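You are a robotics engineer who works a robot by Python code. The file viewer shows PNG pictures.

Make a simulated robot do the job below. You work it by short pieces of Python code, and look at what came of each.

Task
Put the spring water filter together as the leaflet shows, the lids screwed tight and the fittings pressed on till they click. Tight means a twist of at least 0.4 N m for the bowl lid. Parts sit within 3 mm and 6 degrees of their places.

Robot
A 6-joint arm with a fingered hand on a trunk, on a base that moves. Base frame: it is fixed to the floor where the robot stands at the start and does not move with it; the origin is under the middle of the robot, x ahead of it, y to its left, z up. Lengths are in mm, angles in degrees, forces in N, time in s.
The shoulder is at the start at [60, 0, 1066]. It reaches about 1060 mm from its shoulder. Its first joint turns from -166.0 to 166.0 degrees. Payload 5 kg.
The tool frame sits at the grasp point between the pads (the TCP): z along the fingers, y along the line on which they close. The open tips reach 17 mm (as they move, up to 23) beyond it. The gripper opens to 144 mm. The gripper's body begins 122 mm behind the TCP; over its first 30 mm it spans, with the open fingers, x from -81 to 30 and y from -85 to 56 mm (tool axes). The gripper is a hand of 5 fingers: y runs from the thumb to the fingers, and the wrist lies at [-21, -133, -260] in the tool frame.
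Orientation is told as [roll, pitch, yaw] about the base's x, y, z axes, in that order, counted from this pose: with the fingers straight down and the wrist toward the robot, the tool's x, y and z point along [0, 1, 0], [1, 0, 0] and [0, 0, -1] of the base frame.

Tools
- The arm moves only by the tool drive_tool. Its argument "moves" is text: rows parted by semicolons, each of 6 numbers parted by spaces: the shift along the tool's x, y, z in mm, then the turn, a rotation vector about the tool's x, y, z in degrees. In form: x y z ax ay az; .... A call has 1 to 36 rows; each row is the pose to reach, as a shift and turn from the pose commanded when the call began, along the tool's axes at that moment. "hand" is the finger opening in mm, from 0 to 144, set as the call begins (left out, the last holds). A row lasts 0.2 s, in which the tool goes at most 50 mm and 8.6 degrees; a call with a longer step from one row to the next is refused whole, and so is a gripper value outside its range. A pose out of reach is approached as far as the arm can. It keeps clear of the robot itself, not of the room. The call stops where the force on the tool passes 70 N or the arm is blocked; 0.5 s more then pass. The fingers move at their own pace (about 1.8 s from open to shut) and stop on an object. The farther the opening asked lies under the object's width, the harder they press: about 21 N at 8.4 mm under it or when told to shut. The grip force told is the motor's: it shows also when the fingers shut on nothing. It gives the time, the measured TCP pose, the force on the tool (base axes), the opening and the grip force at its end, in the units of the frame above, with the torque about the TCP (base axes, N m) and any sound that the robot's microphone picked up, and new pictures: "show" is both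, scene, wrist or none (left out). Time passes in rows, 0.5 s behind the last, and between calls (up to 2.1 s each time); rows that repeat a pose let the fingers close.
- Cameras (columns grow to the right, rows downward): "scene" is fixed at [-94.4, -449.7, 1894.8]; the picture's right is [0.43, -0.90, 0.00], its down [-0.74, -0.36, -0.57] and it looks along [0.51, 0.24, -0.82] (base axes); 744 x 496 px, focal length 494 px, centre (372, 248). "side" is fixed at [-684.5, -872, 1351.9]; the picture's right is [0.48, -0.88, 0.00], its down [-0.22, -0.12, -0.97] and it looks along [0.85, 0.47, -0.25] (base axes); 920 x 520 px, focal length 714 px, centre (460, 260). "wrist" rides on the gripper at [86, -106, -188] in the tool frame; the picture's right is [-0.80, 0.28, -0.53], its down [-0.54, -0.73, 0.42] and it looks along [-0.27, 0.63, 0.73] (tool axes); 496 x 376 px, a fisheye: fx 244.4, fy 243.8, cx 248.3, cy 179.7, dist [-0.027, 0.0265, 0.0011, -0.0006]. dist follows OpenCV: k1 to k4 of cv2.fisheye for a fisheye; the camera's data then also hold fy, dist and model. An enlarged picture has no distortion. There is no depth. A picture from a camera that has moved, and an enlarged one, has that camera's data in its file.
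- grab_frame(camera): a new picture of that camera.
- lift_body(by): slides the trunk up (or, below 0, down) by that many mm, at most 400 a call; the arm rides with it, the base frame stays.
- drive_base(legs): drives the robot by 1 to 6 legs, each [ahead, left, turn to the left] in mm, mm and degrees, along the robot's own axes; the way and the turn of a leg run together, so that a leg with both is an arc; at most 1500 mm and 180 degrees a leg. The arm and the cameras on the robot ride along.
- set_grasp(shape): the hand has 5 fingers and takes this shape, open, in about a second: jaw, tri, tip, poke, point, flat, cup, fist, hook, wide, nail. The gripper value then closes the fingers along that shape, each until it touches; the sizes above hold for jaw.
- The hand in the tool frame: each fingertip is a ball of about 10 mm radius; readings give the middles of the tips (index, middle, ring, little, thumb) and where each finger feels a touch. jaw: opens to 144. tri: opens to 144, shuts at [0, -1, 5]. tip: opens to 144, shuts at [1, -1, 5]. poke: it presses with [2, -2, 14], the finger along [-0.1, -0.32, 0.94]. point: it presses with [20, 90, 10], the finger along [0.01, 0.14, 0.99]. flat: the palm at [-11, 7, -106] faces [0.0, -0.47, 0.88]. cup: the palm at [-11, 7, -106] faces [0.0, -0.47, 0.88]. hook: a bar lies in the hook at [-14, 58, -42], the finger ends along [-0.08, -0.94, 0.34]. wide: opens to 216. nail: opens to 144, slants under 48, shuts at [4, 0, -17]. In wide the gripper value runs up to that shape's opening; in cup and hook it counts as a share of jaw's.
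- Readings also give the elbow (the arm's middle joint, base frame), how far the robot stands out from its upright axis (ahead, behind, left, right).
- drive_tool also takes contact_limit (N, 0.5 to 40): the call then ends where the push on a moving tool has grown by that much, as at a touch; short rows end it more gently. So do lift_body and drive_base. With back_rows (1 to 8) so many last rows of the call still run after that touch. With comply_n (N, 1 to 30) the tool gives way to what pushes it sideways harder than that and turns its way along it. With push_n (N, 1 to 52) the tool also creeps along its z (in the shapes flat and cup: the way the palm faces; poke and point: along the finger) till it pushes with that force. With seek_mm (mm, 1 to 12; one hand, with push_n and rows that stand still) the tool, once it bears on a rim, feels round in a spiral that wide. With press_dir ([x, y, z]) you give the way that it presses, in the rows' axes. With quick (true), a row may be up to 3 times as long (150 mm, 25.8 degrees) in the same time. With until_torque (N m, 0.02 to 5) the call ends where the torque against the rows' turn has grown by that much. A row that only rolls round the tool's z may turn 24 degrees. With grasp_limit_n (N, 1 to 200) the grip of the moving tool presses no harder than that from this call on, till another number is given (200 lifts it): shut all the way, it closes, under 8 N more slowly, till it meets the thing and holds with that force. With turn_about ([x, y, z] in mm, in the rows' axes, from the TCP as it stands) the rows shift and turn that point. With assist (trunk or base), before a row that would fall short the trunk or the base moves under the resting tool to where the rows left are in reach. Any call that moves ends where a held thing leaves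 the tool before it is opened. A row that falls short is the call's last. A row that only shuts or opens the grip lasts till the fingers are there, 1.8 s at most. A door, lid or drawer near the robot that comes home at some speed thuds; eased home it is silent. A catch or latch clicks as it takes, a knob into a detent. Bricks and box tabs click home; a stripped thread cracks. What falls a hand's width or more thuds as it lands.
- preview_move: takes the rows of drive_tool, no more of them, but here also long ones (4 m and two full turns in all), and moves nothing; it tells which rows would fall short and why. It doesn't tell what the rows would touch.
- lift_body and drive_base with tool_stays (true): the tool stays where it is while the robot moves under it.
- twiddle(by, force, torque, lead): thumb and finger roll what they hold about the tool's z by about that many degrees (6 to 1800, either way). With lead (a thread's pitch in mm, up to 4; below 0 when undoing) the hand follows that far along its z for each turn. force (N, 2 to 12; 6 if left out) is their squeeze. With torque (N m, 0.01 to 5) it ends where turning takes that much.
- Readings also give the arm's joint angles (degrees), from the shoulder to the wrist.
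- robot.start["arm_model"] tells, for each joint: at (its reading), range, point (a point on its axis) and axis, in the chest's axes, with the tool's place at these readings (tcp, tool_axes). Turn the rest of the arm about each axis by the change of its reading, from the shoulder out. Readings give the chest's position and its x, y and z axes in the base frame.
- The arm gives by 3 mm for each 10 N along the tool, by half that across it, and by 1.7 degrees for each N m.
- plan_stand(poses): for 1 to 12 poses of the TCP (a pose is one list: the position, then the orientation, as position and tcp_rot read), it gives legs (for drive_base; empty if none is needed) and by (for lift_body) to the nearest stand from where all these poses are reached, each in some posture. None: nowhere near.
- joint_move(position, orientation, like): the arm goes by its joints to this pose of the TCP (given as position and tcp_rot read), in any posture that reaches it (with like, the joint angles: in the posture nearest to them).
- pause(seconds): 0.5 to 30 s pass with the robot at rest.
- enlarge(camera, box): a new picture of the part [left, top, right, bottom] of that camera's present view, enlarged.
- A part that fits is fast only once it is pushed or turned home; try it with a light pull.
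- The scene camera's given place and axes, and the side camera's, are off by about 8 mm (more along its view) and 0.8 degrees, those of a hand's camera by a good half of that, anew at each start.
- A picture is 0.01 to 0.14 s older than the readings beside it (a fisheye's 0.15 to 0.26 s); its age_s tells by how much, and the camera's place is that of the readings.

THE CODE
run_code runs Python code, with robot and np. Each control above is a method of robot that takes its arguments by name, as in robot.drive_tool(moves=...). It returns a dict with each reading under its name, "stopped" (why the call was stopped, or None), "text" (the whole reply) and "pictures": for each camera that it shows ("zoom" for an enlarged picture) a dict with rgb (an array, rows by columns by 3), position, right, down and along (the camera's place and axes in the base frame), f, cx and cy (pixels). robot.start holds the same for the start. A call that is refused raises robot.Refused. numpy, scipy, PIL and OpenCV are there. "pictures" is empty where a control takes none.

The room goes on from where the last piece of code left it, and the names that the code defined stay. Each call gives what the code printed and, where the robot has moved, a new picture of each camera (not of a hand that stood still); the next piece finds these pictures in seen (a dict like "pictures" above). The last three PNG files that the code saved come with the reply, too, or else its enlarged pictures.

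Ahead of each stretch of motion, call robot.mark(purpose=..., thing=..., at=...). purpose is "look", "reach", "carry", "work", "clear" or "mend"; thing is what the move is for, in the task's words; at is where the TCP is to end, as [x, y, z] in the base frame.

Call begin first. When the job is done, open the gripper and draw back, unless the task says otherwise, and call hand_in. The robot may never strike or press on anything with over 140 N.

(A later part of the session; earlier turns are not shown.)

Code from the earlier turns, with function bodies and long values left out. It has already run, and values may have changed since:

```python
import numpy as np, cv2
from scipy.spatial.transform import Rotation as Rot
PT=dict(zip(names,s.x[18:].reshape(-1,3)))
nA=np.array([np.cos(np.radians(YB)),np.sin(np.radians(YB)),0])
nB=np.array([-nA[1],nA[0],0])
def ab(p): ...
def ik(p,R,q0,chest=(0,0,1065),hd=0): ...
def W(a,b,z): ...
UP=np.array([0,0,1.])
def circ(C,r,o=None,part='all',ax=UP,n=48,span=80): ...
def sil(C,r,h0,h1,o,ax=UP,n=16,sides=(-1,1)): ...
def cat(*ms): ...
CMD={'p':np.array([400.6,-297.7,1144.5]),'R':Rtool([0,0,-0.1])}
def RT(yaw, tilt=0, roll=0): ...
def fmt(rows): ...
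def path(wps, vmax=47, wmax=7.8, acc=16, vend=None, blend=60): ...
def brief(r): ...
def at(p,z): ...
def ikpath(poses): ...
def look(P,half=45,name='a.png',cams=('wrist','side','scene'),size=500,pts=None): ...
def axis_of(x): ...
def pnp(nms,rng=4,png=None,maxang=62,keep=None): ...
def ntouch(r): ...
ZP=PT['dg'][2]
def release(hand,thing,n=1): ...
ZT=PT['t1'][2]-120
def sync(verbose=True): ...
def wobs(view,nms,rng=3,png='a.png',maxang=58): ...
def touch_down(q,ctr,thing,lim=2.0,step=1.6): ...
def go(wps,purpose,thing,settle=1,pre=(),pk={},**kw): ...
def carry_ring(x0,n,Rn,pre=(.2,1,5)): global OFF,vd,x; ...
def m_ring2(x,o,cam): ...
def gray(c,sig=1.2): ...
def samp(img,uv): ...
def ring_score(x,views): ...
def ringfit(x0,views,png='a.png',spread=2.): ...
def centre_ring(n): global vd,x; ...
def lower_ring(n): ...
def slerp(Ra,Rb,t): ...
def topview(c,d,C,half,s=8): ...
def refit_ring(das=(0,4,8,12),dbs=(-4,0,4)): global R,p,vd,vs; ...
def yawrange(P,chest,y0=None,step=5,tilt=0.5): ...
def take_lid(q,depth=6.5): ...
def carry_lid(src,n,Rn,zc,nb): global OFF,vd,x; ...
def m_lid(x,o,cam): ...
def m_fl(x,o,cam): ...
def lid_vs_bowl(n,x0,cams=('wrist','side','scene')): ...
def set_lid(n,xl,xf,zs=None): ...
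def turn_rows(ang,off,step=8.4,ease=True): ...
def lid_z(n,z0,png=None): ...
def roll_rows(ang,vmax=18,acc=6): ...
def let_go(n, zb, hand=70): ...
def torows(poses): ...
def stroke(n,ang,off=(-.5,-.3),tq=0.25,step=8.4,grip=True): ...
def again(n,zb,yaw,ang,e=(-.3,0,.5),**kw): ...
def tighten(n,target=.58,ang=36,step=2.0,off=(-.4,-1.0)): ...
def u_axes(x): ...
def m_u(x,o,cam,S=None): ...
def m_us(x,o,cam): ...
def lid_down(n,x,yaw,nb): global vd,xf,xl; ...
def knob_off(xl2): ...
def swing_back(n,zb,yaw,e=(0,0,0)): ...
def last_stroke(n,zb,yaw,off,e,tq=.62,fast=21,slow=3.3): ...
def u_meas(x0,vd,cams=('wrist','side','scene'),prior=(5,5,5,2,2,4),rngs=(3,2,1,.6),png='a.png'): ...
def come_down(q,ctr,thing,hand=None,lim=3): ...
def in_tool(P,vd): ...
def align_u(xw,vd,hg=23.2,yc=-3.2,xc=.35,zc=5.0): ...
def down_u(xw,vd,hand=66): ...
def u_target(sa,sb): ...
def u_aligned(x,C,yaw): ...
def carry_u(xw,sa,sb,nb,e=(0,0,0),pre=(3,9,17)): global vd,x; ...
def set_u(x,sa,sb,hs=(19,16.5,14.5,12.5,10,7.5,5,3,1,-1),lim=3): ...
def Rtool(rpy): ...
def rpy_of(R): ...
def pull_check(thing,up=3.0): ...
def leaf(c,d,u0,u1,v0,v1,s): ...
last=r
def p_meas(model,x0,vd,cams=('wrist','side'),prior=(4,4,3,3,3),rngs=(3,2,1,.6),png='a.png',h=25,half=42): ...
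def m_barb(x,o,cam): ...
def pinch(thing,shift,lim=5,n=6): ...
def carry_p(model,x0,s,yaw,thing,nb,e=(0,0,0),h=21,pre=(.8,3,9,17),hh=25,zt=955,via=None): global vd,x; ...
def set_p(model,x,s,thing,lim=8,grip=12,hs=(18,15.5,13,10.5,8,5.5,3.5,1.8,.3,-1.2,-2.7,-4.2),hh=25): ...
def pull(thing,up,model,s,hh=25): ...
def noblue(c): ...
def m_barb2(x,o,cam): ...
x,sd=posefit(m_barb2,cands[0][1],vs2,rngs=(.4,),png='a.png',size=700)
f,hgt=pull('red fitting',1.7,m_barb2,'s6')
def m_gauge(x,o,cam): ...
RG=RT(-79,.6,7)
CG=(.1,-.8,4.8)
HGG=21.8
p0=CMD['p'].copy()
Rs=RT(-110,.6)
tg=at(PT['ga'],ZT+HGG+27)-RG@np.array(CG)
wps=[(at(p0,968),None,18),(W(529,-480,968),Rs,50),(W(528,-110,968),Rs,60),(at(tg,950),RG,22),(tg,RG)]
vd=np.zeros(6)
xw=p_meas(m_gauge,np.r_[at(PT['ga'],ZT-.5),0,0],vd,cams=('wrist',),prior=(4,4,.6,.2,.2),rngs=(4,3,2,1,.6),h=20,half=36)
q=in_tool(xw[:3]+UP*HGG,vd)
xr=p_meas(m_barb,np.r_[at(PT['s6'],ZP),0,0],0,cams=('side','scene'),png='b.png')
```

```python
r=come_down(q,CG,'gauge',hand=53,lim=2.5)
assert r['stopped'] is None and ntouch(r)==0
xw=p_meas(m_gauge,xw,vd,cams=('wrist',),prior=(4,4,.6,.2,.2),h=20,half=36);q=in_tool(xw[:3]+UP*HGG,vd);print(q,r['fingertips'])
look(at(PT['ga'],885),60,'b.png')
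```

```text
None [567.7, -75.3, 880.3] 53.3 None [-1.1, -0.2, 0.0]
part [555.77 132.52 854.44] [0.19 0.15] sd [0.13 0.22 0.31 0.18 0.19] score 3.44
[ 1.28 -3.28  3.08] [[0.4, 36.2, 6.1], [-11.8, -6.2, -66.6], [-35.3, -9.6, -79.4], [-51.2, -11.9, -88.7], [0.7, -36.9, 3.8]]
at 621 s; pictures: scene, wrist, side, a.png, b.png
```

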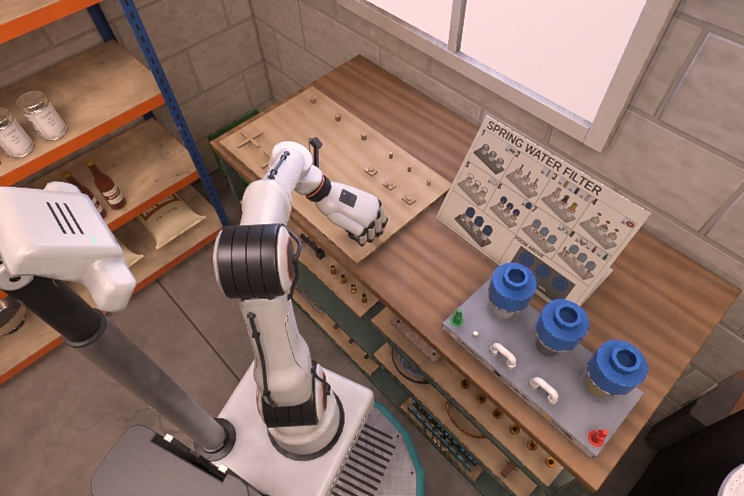

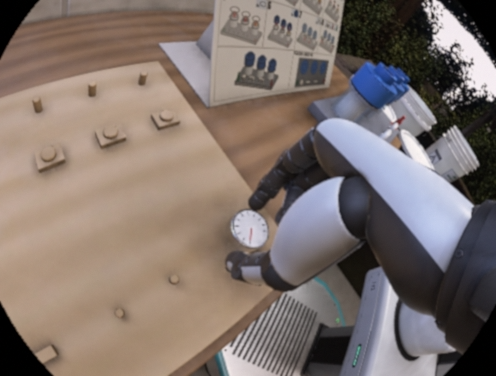

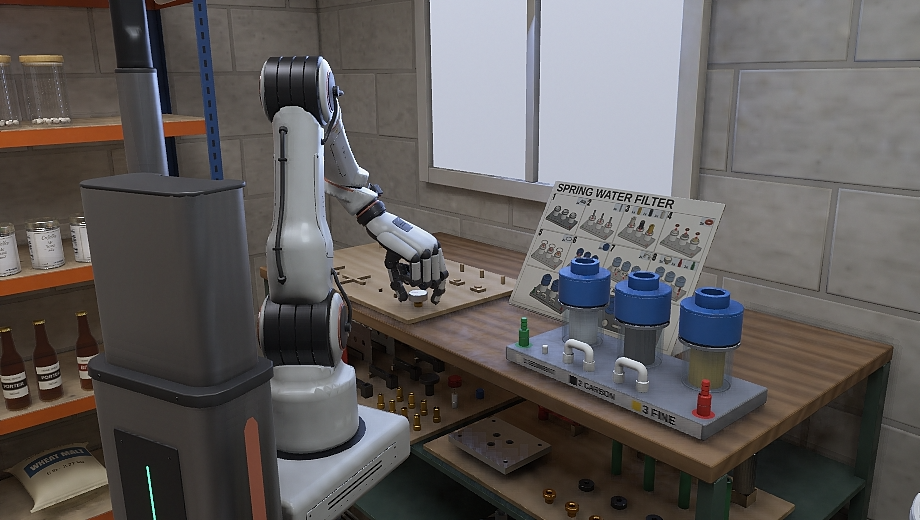

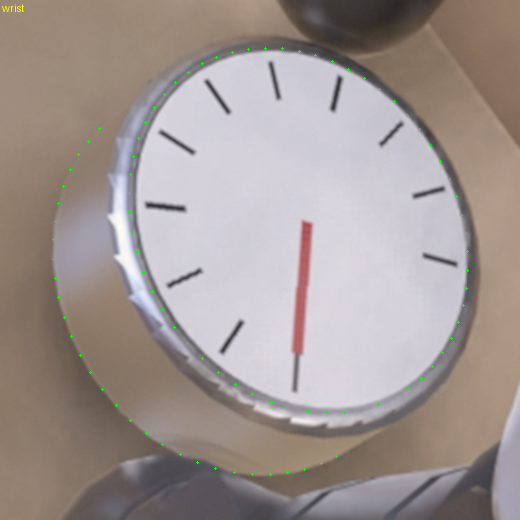

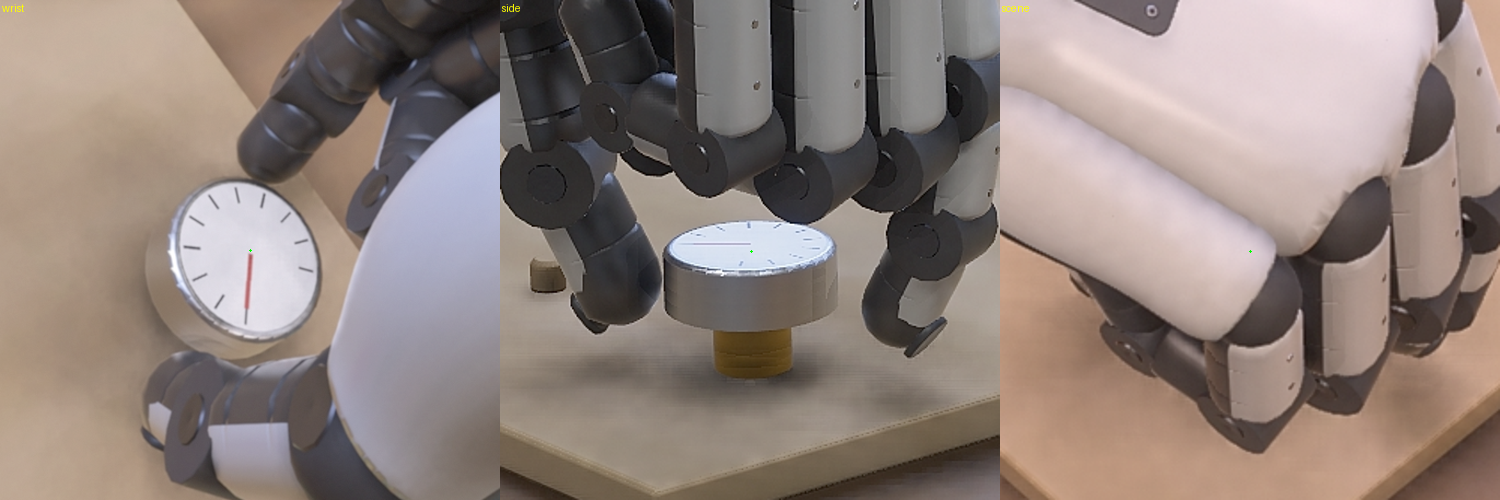

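```python
r=pinch('gauge',(1.1,-2.5,-1.8),lim=7,n=6)
xw=p_meas(m_gauge,xw,vd,cams=('wrist',),prior=(4,4,.5,1,1),png=None,h=20,half=36);print(in_tool(xw[:3]+axis_of(xw)*HGG,vd))
assert np.abs(xw[3:]).max()<3.5
carry_p(m_gauge,np.r_[W(556.2,131.9,ZT),0,0],'s1',0,'gauge',['s1','dr'],zt=968,hh=16,via=[(W(522,-20,968),None,70),(W(524,-225,968),None,30)])
```

```text
t 622.3 stop None pos [566.4, -73.3, 882.1] rot [6.9, -0.7, -79.2] dcmd [-0.01 -0.05 -0.12] F [0.3, -0.6, 0.0] T [0.01, -0.02, -0.03] open 39.3 grip 7.1
    mean force: [0.04, 0.16, -0.05]
    fingertips: [[1.2, 27.9, 5.1], [-11.8, -4.2, -76.5], [-35.0, -10.3, -87.0], [-50.6, -9.7, -94.1], [-0.6, -31.9, 4.0]]
    touch: [[0.1, 20.2, 5.4], -, -, -, [0.0, -22.5, 3.7]]
    joint angles: [-28.7, 5.8, 0.0, 116.7, -64.4, 83.2, 104.9]
    joints allow a turn about the tool's z of: [130.0, -70.0]
part [556.06 132.08 854.4 ] [ 0.71 -0.91] sd [0.22 0.34 0.36 0.31 0.37] score 3.6
[-0.61  0.53  6.35]
q min [-28.7  -31.29 111.48 -66.62  44.8   55.32   0.  ] max [ 32.6    4.64 140.27 -46.63  93.43 103.27   0.  ] step [10.03  6.31  5.93  5.36  7.31  7.29  0.  ]
would fall short: row 15, 16, 17, 18, 19, 20 (row 15: the arm would meet the robot's body; short by 4.0 mm and 0.0 degrees; the last pose is in reach with the trunk moved by 50.0 mm; with assist the robot looks for a place from which the rows are in reach)
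fingertips at the last pose, as now bent (base frame): [[419.0, -460.0, 912.0], [390.0, -431.0, 992.0], [365.0, -430.0, 999.0], [349.0, -434.0, 1005.0], [406.0, -402.0, 912.0]]
Traceback (most recent call last):
  File "code171", line 4, in <module>
    carry_p(m_gauge,np.r_[W(556.2,131.9,ZT),0,0],'s1',0,'gauge',['s1','dr'],zt=968,hh=16,via=[(W(522,-20,968),None,70),(W(524,-225,968),None,30)])
    ~~~~~~~^^^^^^^^^^^^^^^^^^^^^^^^^^^^^^^^^^^^^^^^^^^^^^^^^^^^^^^^^^^^^^^^^^^^^^^^^^^^^^^^^^^^^^^^^^^^^^^^^^^^^^^^^^^^^^^^^^^^^^^^^^^^^^^^^^^^^^^
  File "code161", line 14, in carry_p
    r=go(wps,'carry',thing,pre=pre,settle=2,pk=dict(vend=4))
  File "code73", line 10, in go
    if 'every row is in reach' not in r['text']: print(r['text']);raise Exception('reach')
                                                                  ^^^^^^^^^^^^^^^^^^^^^^^^
Exception: reach
at 622 s; pictures: scene, wrist, side, 2036_zoom.png
```

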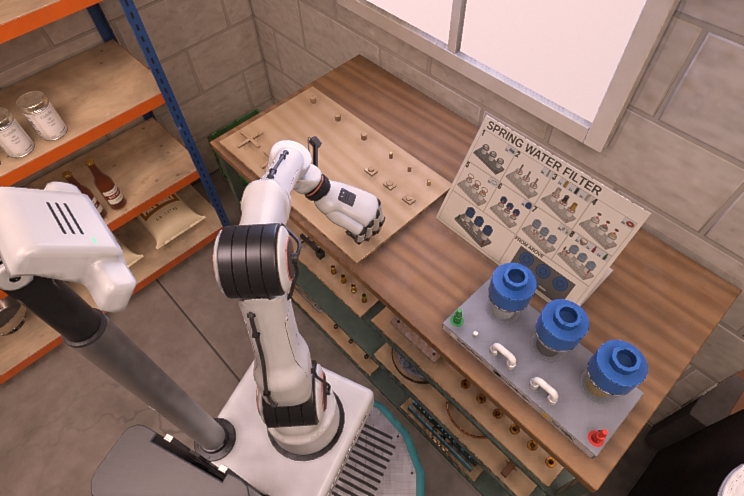

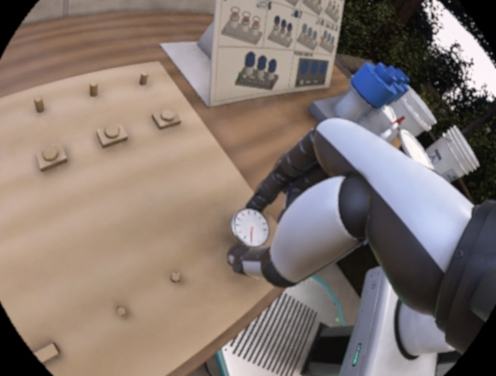

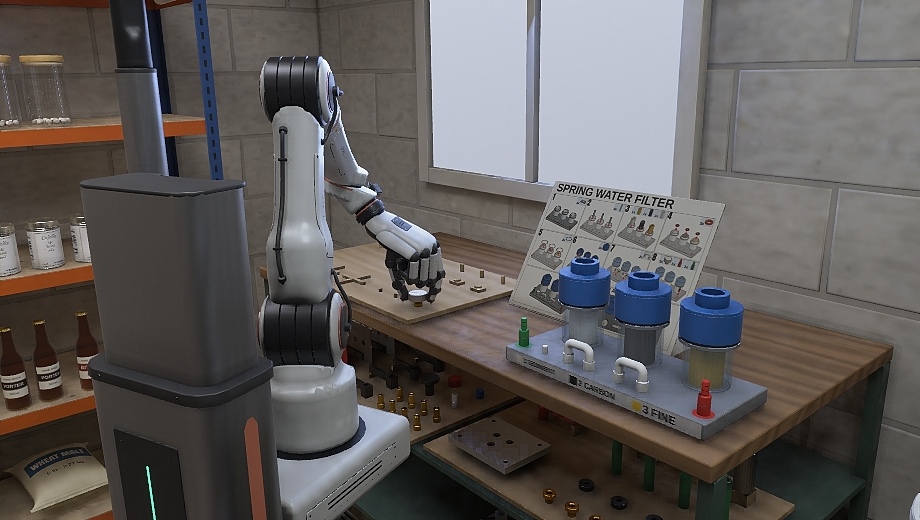

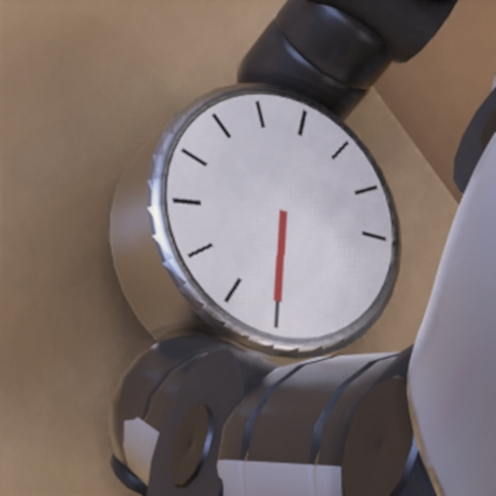

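```python
x0=np.r_[W(556.2,131.9,ZT),0,0];OG=CMD['p']-x0[:3];C=at(PT['s1'],ZP);Rg=CMD['R'].copy();p0=CMD['p'].copy()
def pv_(ps):
    t=robot.preview_move(moves=fmt(torows(ps)))['text'].split('\n')[0];return t
Rz=lambda a:Rot.from_euler('z',a,degrees=True).as_matrix()
for dy in(0,-3,-5):
  for av,yv in((540,0),(535,-14),(530,-20)):
    Rn=Rz(dy)@Rg;tg=C+UP*21+Rz(dy)@OG
    wps=[(at(p0,966),None,25),(W(av,-40,966),Rz(yv)@Rg,70),(W(av,-200,966),Rz(yv)@Rg,30),(at(tg,962),Rn,16),(tg,Rn)]
    ps=path(wps,vend=4);ps+=[(tg-UP*h,Rn) for h in(10,20,27)]
    print(dy,av,yv,len(ps),pv_(ps))
```

```text
0 540 0 17 would fall short: row 12, 13, 14, 15, 16, 17 (row 12: the arm would meet the robot's body; short by 28.0 mm and 0.0 degrees; another posture of the arm reaches the last pose; with assist the robot looks for a place from which the rows are in reach)
0 535 -14 18 would fall short: row 13, 14, 15, 16, 17, 18 (row 13: the arm would meet the robot's body; short by 26.0 mm and 3.0 degrees; another posture of the arm reaches the last pose; with assist the robot looks for a place from which the rows are in reach)
0 530 -20 18 would fall short: row 13, 14, 15, 16, 17, 18 (row 13: the arm would meet the robot's body; short by 24.0 mm and 4.0 degrees; another posture of the arm reaches the last pose; with assist the robot looks for a place from which the rows are in reach)
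-3 540 0 17 would fall short: row 12, 13, 14, 15, 16, 17 (row 12: the arm would meet the robot's body; short by 20.0 mm and 1.0 degrees; another posture of the arm reaches the last pose; with assist the robot looks for a place from which the rows are in reach)
-3 535 -14 17 would fall short: row 12, 13, 14, 15, 16, 17 (row 12: the arm would meet the robot's body; short by 11.0 mm and 1.0 degrees; another posture of the arm reaches the last pose; with assist the robot looks for a place from which the rows are in reach)
-3 530 -20 18 would fall short: row 13, 14, 15, 16, 17, 18 (row 13: the arm would meet the robot's body; short by 15.0 mm and 2.0 degrees; another posture of the arm reaches the last pose; with assist the robot looks for a place from which the rows are in reach)
-5 540 0 17 would fall short: row 12 (row 12: the arm would meet the robot's body; short by 6.0 mm and 0.0 degrees; another posture of the arm reaches the last pose; with assist the robot looks for a place from which the rows are in reach)
-5 535 -14 17 every row is in reach
-5 530 -20 18 every row is in reach
at 622 s; pictures: scene, wrist, side
```

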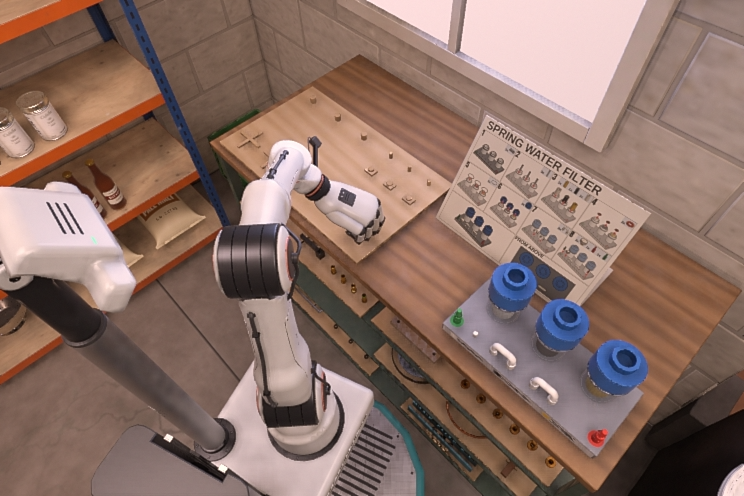

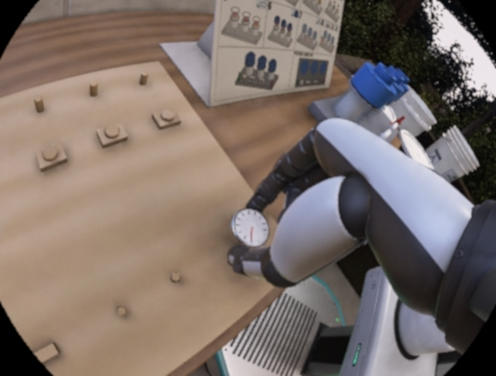

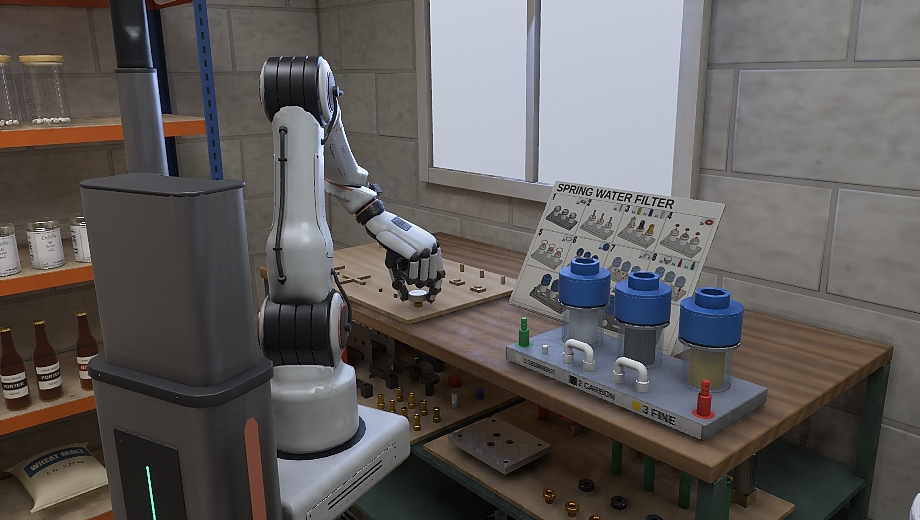

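```python
ch=np.array(last['chest position']);qn=np.array(last['joint angles']);print(ch)
for dz in(0,40,55,70,90):
    out=[]
    for dy,z in((-5,21),(0,21),(0,-4),(0,62),(-2,-4),(-2,62)):
        qq,ee=ik(C+UP*z+Rz(dy)@OG,Rz(dy)@Rg,[30,-20,0,140,-50,40,65],ch+[0,0,dz]);out.append(f'({dy},{z}) j2 {qq[1]:.1f} j4 {qq[3]:.1f} e{ee:.0f}')
    print(dz,' | '.join(out))
qq,ee=ik(W(538,-240,962),Rz(-5)@Rg,[30,-20,0,140,-50,40,65],ch);print(qq)
print(robot.plan_stand(poses=[list(C+UP*z+OG)+list(rpy_of(Rg)) for z in(-4,21,62)])['text'])
```

```text
[  42.7 -161.1  974.7]
0 (-5,21) j2 -23.6 j4 139.4 e0 | (0,21) j2 -24.7 j4 140.3 e0 | (0,-4) j2 -22.8 j4 142.6 e0 | (0,62) j2 -27.1 j4 136.0 e0 | (-2,-4) j2 -22.3 j4 142.3 e0 | (-2,62) j2 -26.7 j4 135.7 e0
40 (-5,21) j2 -20.2 j4 143.0 e0 | (0,21) j2 -21.4 j4 143.9 e0 | (0,-4) j2 -18.6 j4 145.8 e0 | (0,62) j2 -24.8 j4 140.2 e0 | (-2,-4) j2 -18.2 j4 145.5 e0 | (-2,62) j2 -24.4 j4 139.9 e0
55 (-5,21) j2 -18.6 j4 144.2 e0 | (0,21) j2 -19.8 j4 145.1 e0 | (0,-4) j2 -16.8 j4 146.8 e0 | (0,62) j2 -23.7 j4 141.6 e0 | (-2,-4) j2 -16.4 j4 146.5 e0 | (-2,62) j2 -23.2 j4 141.3 e0
70 (-5,21) j2 -16.9 j4 145.2 e0 | (0,21) j2 -18.0 j4 146.1 e0 | (0,-4) j2 -14.3 j4 147.0 e3 | (0,62) j2 -22.4 j4 142.9 e0 | (-2,-4) j2 -14.1 j4 147.0 e2 | (-2,62) j2 -22.0 j4 142.6 e0
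90 (-5,21) j2 -14.4 j4 146.5 e0 | (0,21) j2 -15.2 j4 147.0 e2 | (0,-4) j2 -10.6 j4 147.0 e8 | (0,62) j2 -20.4 j4 144.6 e0 | (-2,-4) j2 -10.5 j4 147.0 e6 | (-2,62) j2 -20.0 j4 144.3 e0
[ 26.3  -26.58   0.   135.01 -52.74  59.04  62.88]
legs: [[-75.0, 0.0, 0.0]]
by: 0.0
at 622 s; pictures: scene, wrist, side
```

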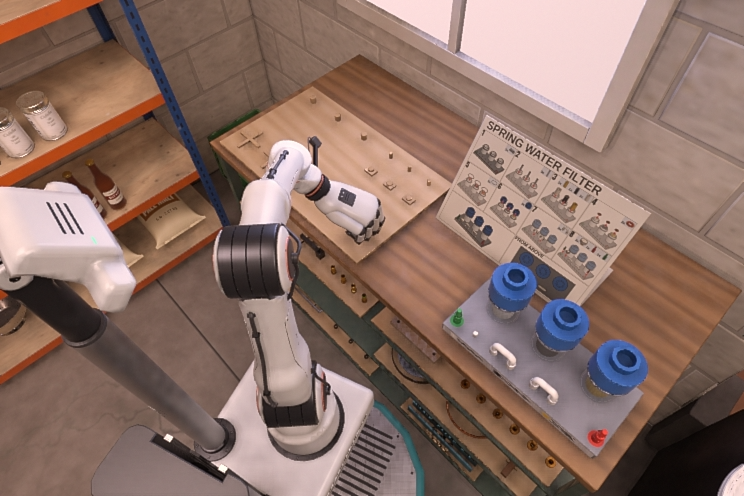

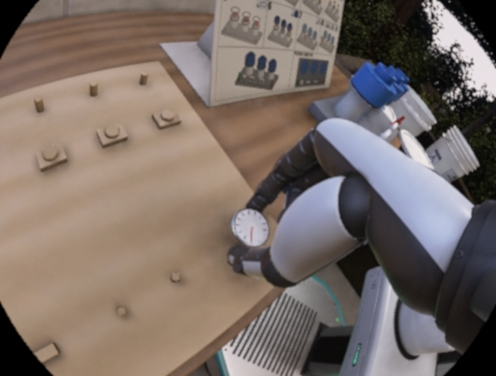

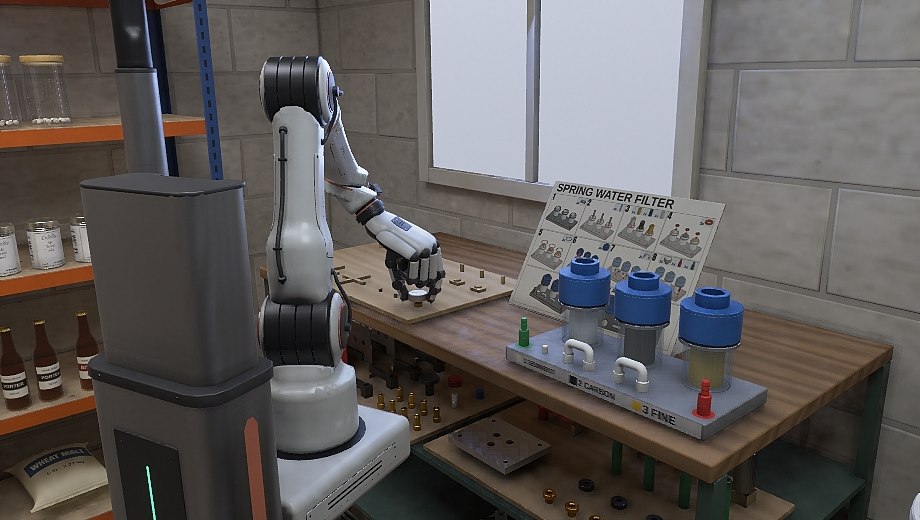

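```python
tg=C+UP*21+OG
wps=[(at(p0,966),None,25),(W(534,-40,966),Rz(-16)@Rg,70),(W(534,-205,966),Rz(-16)@Rg,24),(at(tg,958),Rz(-7)@Rg,14),(tg,Rg)]
ps=path(wps,vend=4);t=pv_(ps+[(tg-UP*h,Rg) for h in(10,20,27)]);print(t)
for p_,R_ in ps[-8:]: print(ab(p_).round(1),rpy_of(R_).round(1))
assert 'every row' in t
r=go(wps,'carry','gauge',pre=(.8,3,9,17),settle=2,pk=dict(vend=4))
assert ntouch(r)==2
PT['g0']=at(PT['s0'],ZP+50.3)
vd=pnp(['s1','dr','s0','dg'],png='c.png')
x=p_meas(m_gauge,np.r_[C+UP*21,0,0],vd,h=16,half=36);print('off',(x[:3]-C)@np.c_[nA,nB,UP],'in tool',in_tool(x[:3]+axis_of(x)*HGG,vd))
look(C+UP*60,110,'b.png')
```

```text
would fall short: row 12, 13, 14, 15, 16, 17 (row 12: the arm would meet the robot's body; short by 4.0 mm and 1.0 degrees; another posture of the arm reaches the last pose; with assist the robot looks for a place from which the rows are in reach)
[535.2 -58.5 966. ] [  7.   -0.6 -94.1]
[ 534.  -104.7  966. ] [  7.   -0.6 -95. ]
[ 534.  -150.8  966. ] [  7.   -0.6 -95. ]
[ 534.2 -197.   965.6] [  7.   -0.6 -94.6]
[ 536.6 -242.8  960.5] [  7.   -0.6 -88.8]
[ 537.8 -259.6  939.8] [  7.   -0.6 -82.9]
[ 537.8 -259.6  920.7] [  7.   -0.6 -79.7]
[ 537.8 -259.6  916.8] [  7.   -0.6 -79. ]
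Traceback (most recent call last):
  File "code174", line 5, in <module>
    assert 'every row' in t
           ^^^^^^^^^^^^^^^^
AssertionError
at 622 s; pictures: scene, wrist, side
```

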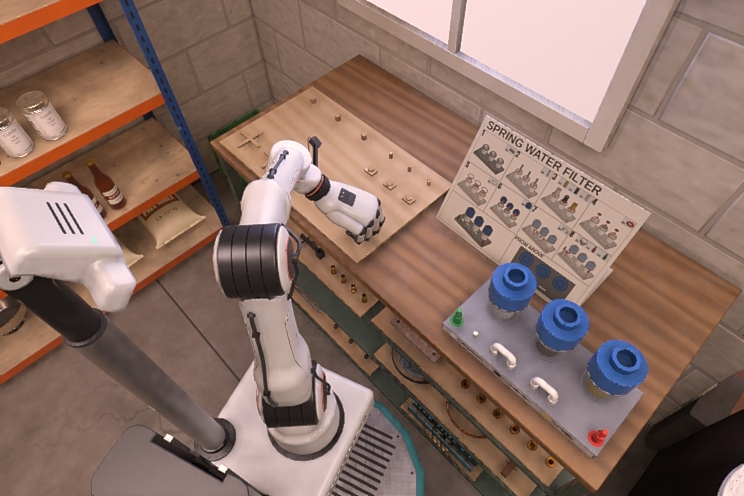

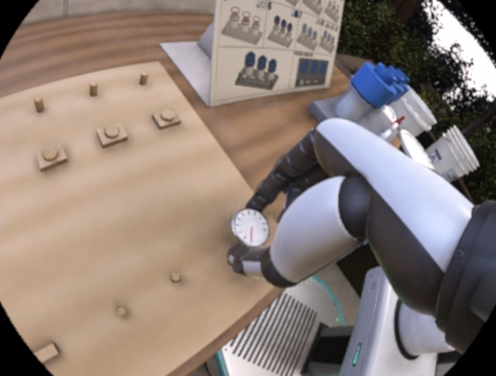

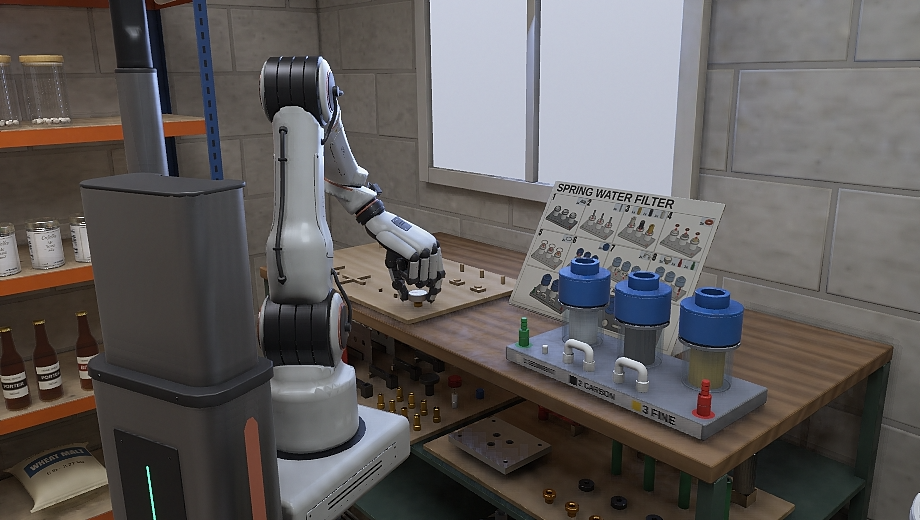

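```python
r=go([(at(p0,966),None,25),(W(535,20,966),None)],'carry','gauge',pre=(.8,3,9,17),settle=0)
assert ntouch(r)==2
robot.mark(purpose='carry',thing='gauge',at=tg.tolist())
r=robot.drive_base(legs=[[-75,0,0]],tool_stays=True);last=r;brief(r);sync();print(r['robot x, y, heading'],ab(CMD['p']),rpy_of(CMD['R']))
assert ntouch(r)==2
wps=[(W(526,-60,966),Rg,40),(W(526,-222,966),Rg,26),(at(tg,960),Rg,14),(tg,Rg)]
ps=path(wps,vend=4);t=pv_(ps+[(tg-UP*h,Rg) for h in(10,20,27)]);print(t);ikpath(ps)
for p_,R_ in ps[-8:]: print(ab(p_).round(1),rpy_of(R_).round(1))
```

```text
t 624.9 stop None pos [507.8, -170.6, 966.1] rot [7.1, -0.5, -79.0] dcmd [ 0.01 -0.96  0.1 ] F [0.2, -0.1, 0.0] T [0.0, -0.05, -0.02] open 38.2 grip 7.4
    fingertips: [[1.2, 27.9, 5.1], [-11.6, -2.9, -82.9], [-35.9, -6.1, -92.9], [-52.4, -7.8, -99.9], [-0.6, -31.9, 4.0]]
    touch: [[0.9, 19.4, 6.1], -, -, -, [0.4, -20.6, 3.7]]
    joint angles: [-19.2, -14.7, 0.0, 125.1, -65.5, 87.4, 88.2]
    joints allow a turn about the tool's z of: [150.0, -40.0]
t 627.1 stop None pos [510.2, -170.2, 965.6] rot [7.0, -0.6, -79.1] dcmd [ 2.41 -0.56 -0.4 ] F [0.1, -0.1, -0.3] T [-0.02, -0.01, 0.01] open 38.2 grip 6.7
    fingertips: [[1.2, 27.9, 5.1], [-11.6, -2.9, -82.9], [-35.9, -6.1, -92.9], [-52.4, -7.8, -99.9], [-0.4, -30.1, 3.0]]
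    touch: [[1.4, 20.1, 6.1], -, -, -, [-0.1, -21.1, 4.5]]
    joint angles: [-15.9, -2.8, 0.0, 113.7, -65.1, 84.6, 87.2]
sync dp [ 1.53 -0.07 -0.07] dR [-0.02  0.02 -0.08]
[-29.3, -160.7, 0.1] [536.46  20.48 965.93] [  6.98  -0.61 -79.08]
every row is in reach
q min [-15.1  -17.91 114.92 -64.9   47.32  64.41   0.  ] max [ 25.52  -3.87 131.09 -52.25  83.79  86.93   0.  ] step [7.89 4.07 3.91 3.57 6.1  5.23 0.  ]
[527.4 -58.5 966. ] [  7.   -0.6 -79. ]
[ 526.  -104.3  966. ] [  7.   -0.6 -79. ]
[ 526.  -150.1  966. ] [  7.   -0.6 -79. ]
[ 526.  -195.9  966. ] [  7.   -0.6 -79. ]
[ 532. -241.  963.] [  7.   -0.6 -79. ]
[ 537.8 -259.6  940.2] [  7.   -0.6 -79. ]
[ 537.8 -259.6  920.7] [  7.   -0.6 -79. ]
[ 537.8 -259.6  916.8] [  7.   -0.6 -79. ]
at 627 s; pictures: scene, wrist, side
```

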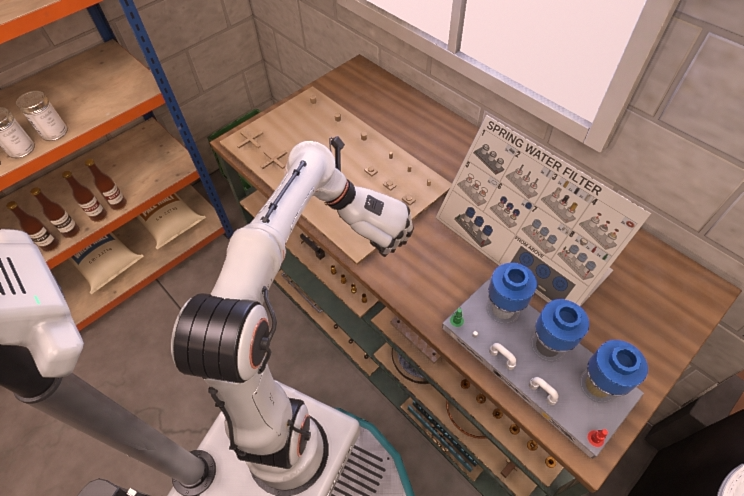

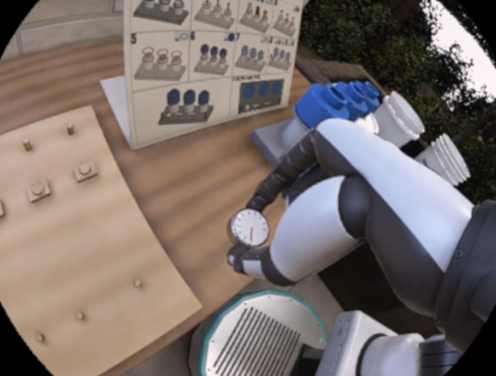

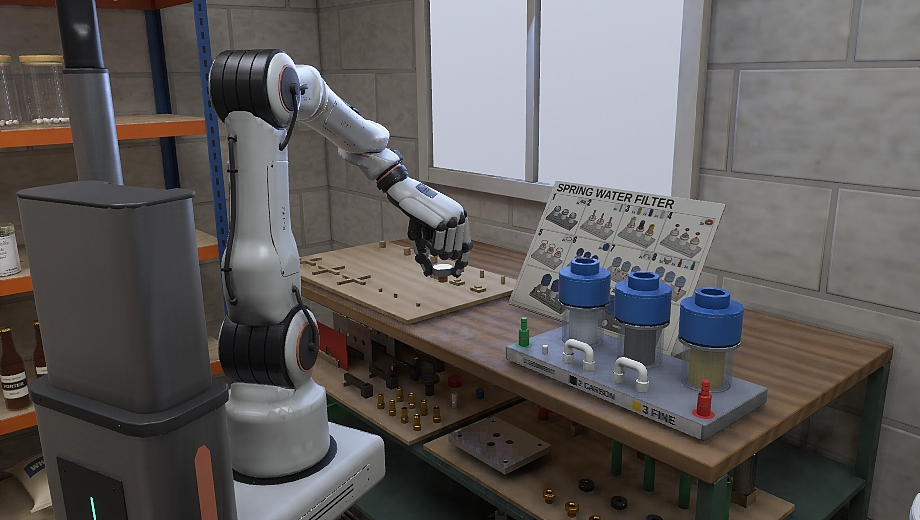

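```python
r=go(wps,'carry','gauge',settle=2,pk=dict(vend=4,acc=11))
assert ntouch(r)==2
vd=pnp(['s1','dr','dg'],png='c.png')
x=p_meas(m_gauge,np.r_[C+UP*21,0,0],vd,h=16,half=36);print('off',(x[:3]-C)@np.c_[nA,nB,UP],'in tool',in_tool(x[:3]+axis_of(x)*HGG,vd))
look(C+UP*50,95,'b.png')
```

```text
t 630.0 stop None pos [412.7, -432.5, 916.6] rot [7.1, -0.6, -79.1] dcmd [ 0.75 -0.16 -0.22] F [0.7, -0.1, 0.0] T [0.0, -0.03, 0.0] open 40.0 grip 7.2
    mean force: [0.51, 0.04, -1.01]
    fingertips: [[1.2, 27.9, 5.1], [-11.6, -2.9, -82.9], [-35.9, -6.1, -92.9], [-52.4, -7.8, -99.9], [1.4, -30.0, 2.9]]
    touch: [[1.4, 19.9, 5.0], -, -, -, [0.0, -21.7, 4.0]]
    joint angles: [25.8, -13.1, 0.0, 130.9, -53.8, 47.4, 70.3]
    joints allow a turn about the tool's z of: [180.0, -20.0]
pnp [ 0.88 -0.03  0.37 -0.    0.06  0.01] {'s1': 0.9, 'dg': 0.8}
part [ 539.24 -258.59  892.53] [ 1.22 -1.29] sd [0.09 0.07 0.04 0.14 0.18] score 4.03
off [ 1.19 -0.02 22.65] in tool [ 0.89 -0.77  3.63]
at 630 s; pictures: scene, wrist, side, c.png, a.png, b.png
```

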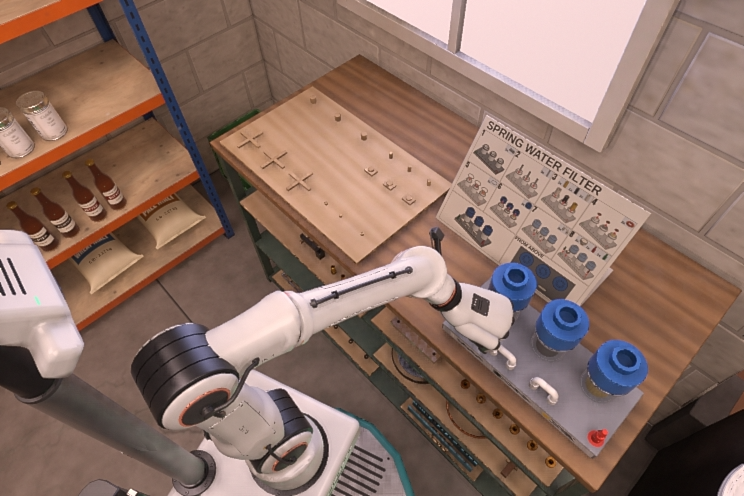

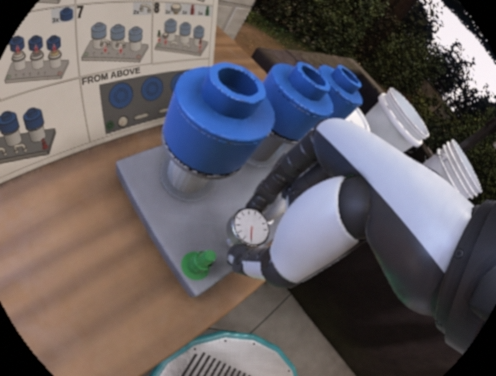

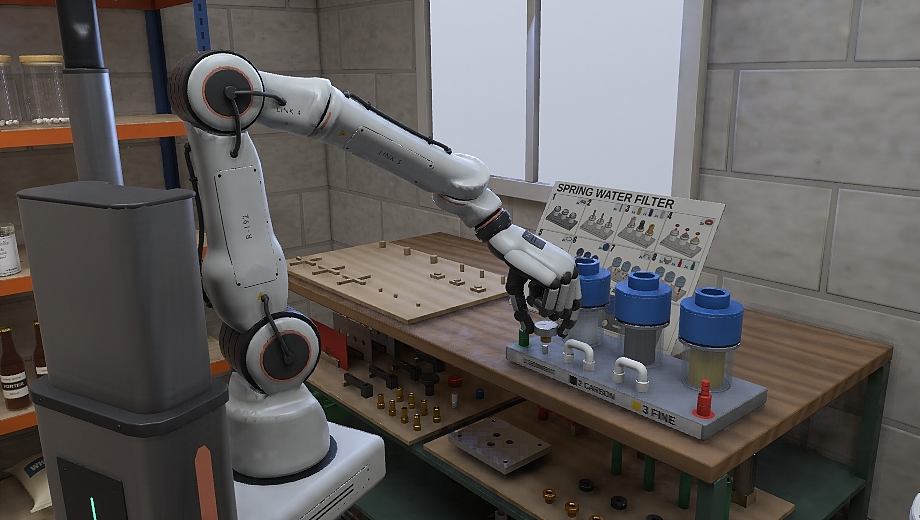

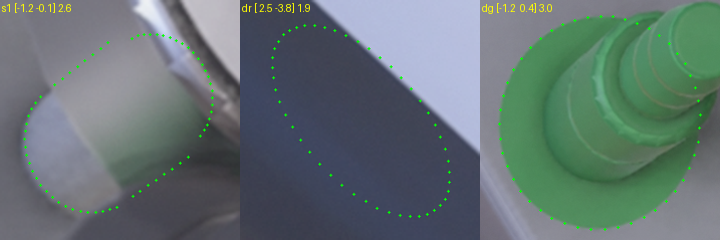

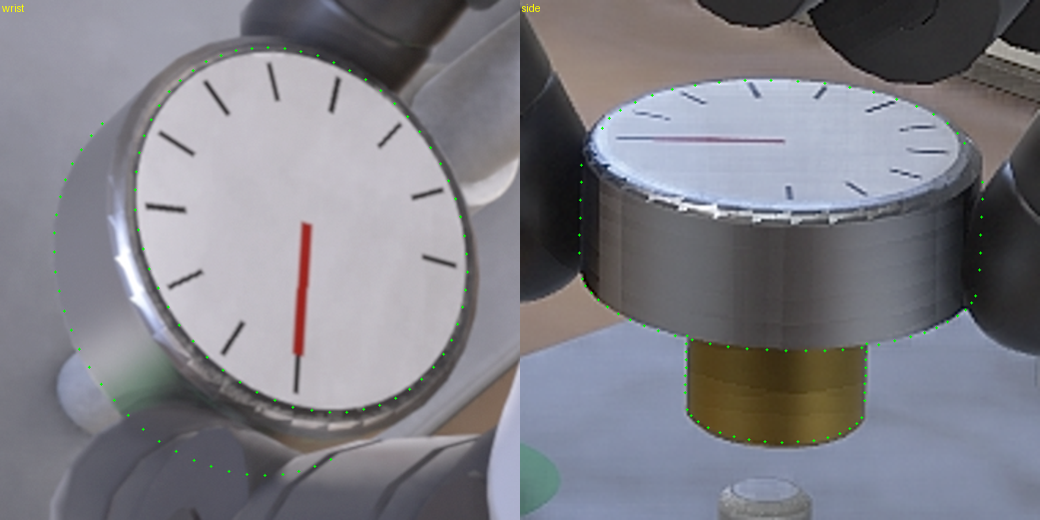

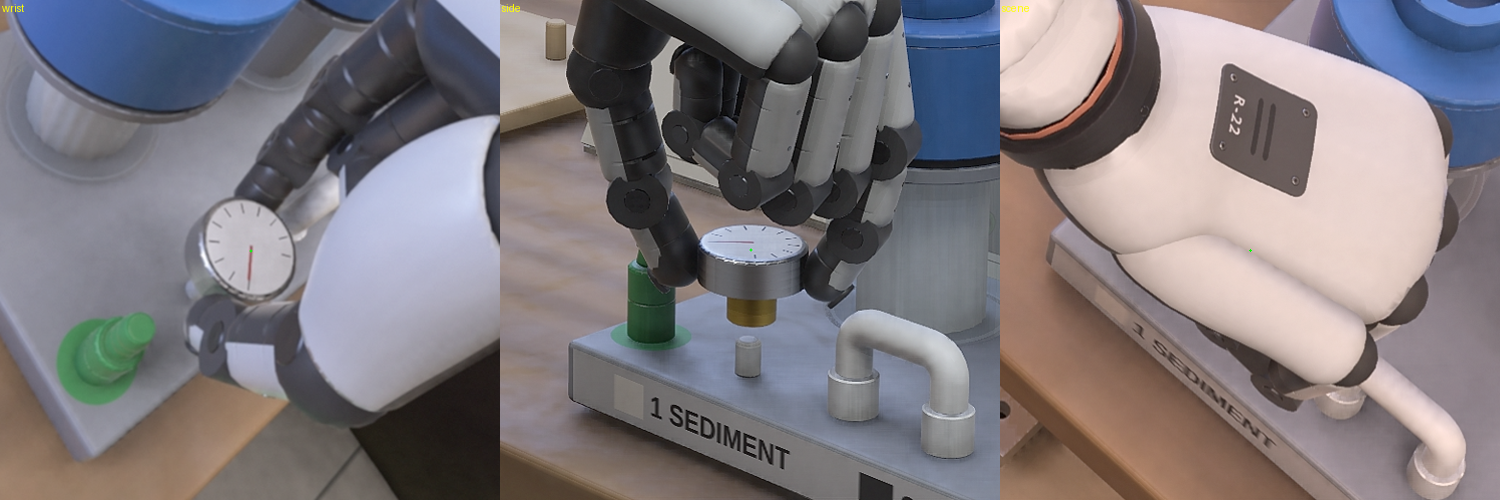

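```python
x[3:]*=.8
xs=set_p(m_gauge,x,'s1','gauge',hs=(20.5,18,15.5,13,10.5,8,5.5,3.5,1.8,.3,-1.2,-2.7,-4.2),hh=16,grip=14)
look(C+UP*40,75,'b.png')
```

```text
t 633.3 stop stopped in row 13: the force on the tool changed by as much as was asked; the commanded pose now lies on the row's line, as far along as the tool got pos [410.7, -431.5, 895.8] rot [5.7, -1.5, -79.0] dcmd [0. 0. 0.] F [3.2, 1.4, 1.7] T [-0.01, -0.04, -0.01] open 36.7 grip 14.0
    fingertips: [[-0.6, 26.5, 6.1], [-11.6, -3.6, -84.1], [-35.2, -6.6, -92.9], [-52.4, -7.8, -99.9], [-0.3, -30.1, 4.2]]
    touch: [[1.2, 20.1, 6.1], -, -, -, [-0.5, -21.1, 3.5]]
    joint angles: [24.6, -11.1, 0.0, 132.6, -58.2, 46.1, 75.9]
    joints allow a turn about the tool's z of: [180.0, -20.0]
    heard: snap
    stopped in row 13: the force on the tool changed by as much as was asked; the commanded pose now lies on the row's line, as far along as the tool got
sync dp [ 0.81 -0.3  -0.9 ] dR [ 0.15 -0.09  0.02]
height by arm 1.8512144103685841
part [ 537.91 -258.67  870.89] [ 0.37 -0.61] sd [0.46 0.19 0.2  0.19 0.19] score 3.8
height 1.0061509615447903
at 633 s; pictures: scene, wrist, side, a.png, b.png
```

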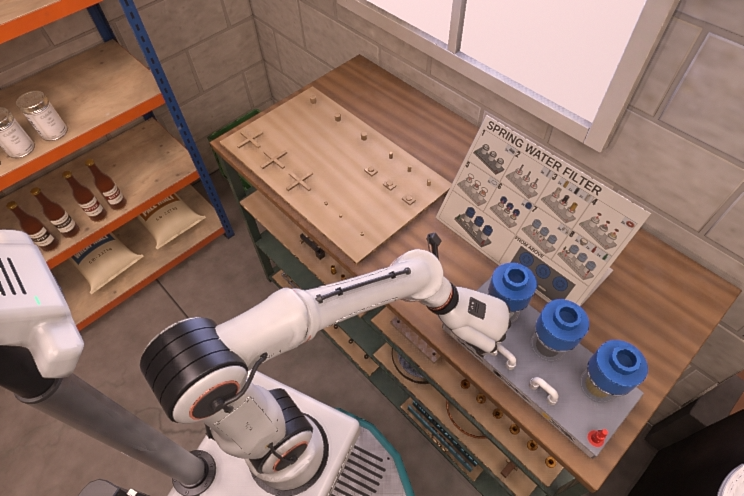

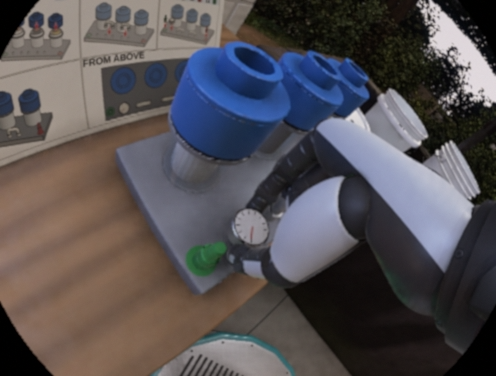

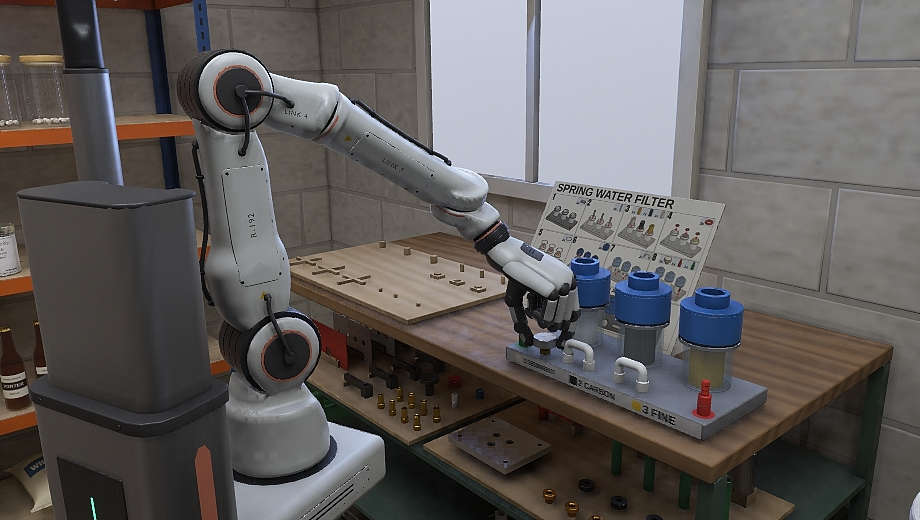

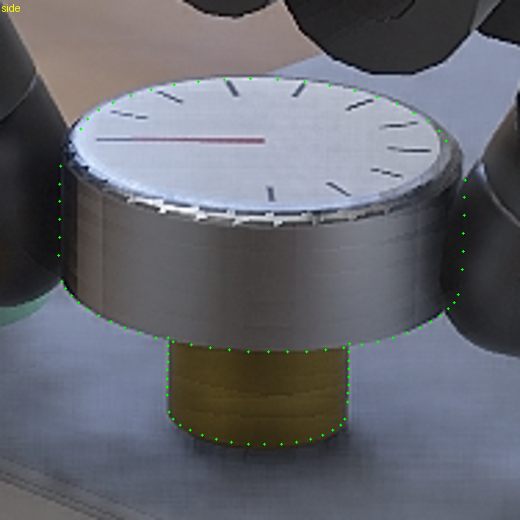

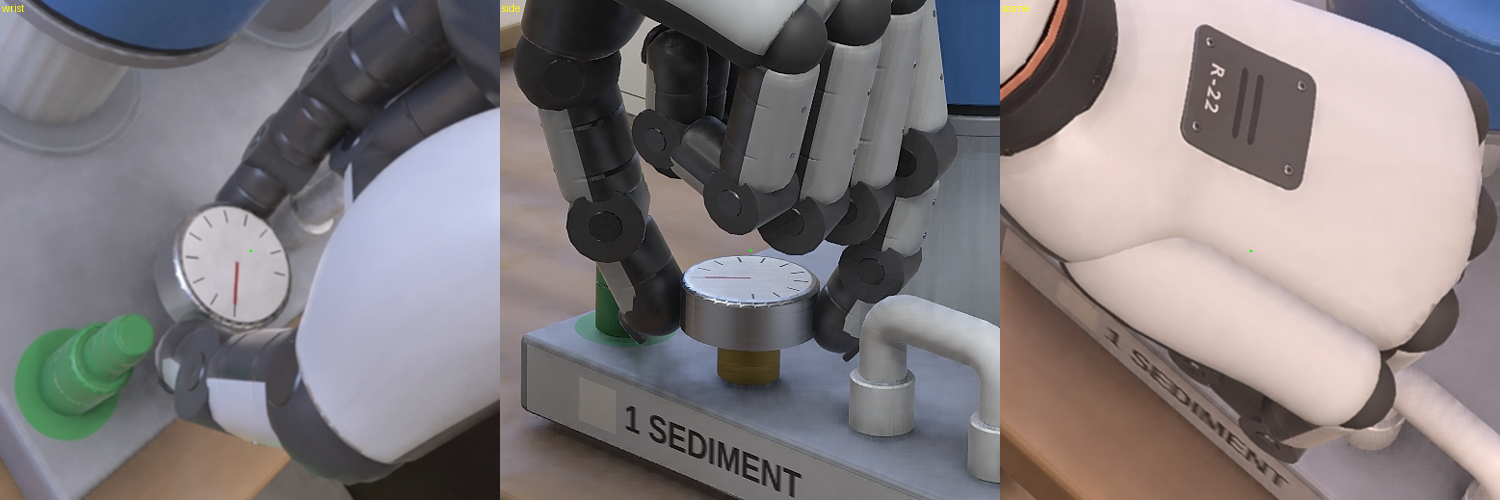

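```python
f,hgt=pull('gauge',3.8,m_gauge,'s1',hh=16)
assert f<-1.5 and hgt<1.7
release(52,'gauge')
p0=CMD['p'].copy()
wps=[(at(p0,975),None,30),(W(520,-30,1090),RT(-70,.6,0))]
ikpath(path(wps))
r=go(wps,'clear','gauge',pre=(3,10,22),settle=1)
```

```text
t 634.1 stop None pos [411.6, -432.2, 896.5] rot [5.6, -1.4, -79.0] dcmd [ 0.09 -0.4  -2.2 ] F [4.5, 0.4, -4.9] T [-0.04, -0.07, 0.03] open 36.7 grip 14.1
    mean force: [3.82, -0.11, -4.46]
    fingertips: [[-0.6, 26.5, 6.1], [-11.6, -3.6, -84.1], [-35.2, -6.6, -92.9], [-52.4, -7.8, -99.9], [0.8, -29.3, 4.1]]
    touch: [[1.7, 19.8, 5.6], -, -, -, [0.5, -20.7, 3.5]]
    joint angles: [24.6, -11.2, 0.0, 132.6, -58.1, 46.2, 75.6]
    joints allow a turn about the tool's z of: [180.0, -20.0]
part [ 537.89 -258.64  870.86] [ 0.39 -0.5 ] sd [0.46 0.19 0.2  0.19 0.2 ] score 3.86
height 0.9797970699893312
released t 636.5 open 51.8 touch None F [-0.5, 0.3, 0.2]
q min [-10.69 -17.4  103.41 -67.57  47.61  54.32   0.  ] max [ 24.71 -10.42 131.73 -53.35  98.45  72.95   0.  ] step [6.64 2.2  4.49 2.66 7.81 6.22 0.  ]
t 639.6 stop None pos [475.0, -210.1, 1090.2] rot [0.0, -0.6, -70.2] dcmd [-1.15  1.05  0.2 ] F [-0.3, -0.8, 0.7] T [-0.06, 0.02, -0.04] open 51.6 grip 0.1
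    fingertips: [[0.0, 35.9, 6.5], [-12.4, -4.8, -66.3], [-35.1, -9.5, -79.2], [-51.2, -11.9, -87.9], [-0.2, -36.6, 4.2]]
    joint angles: [-10.6, -10.4, 0.0, 103.2, -67.6, 98.6, 54.3]
    joints allow a turn about the tool's z of: [60.0, -170.0]
at 640 s; pictures: scene, wrist, side, c.png
```

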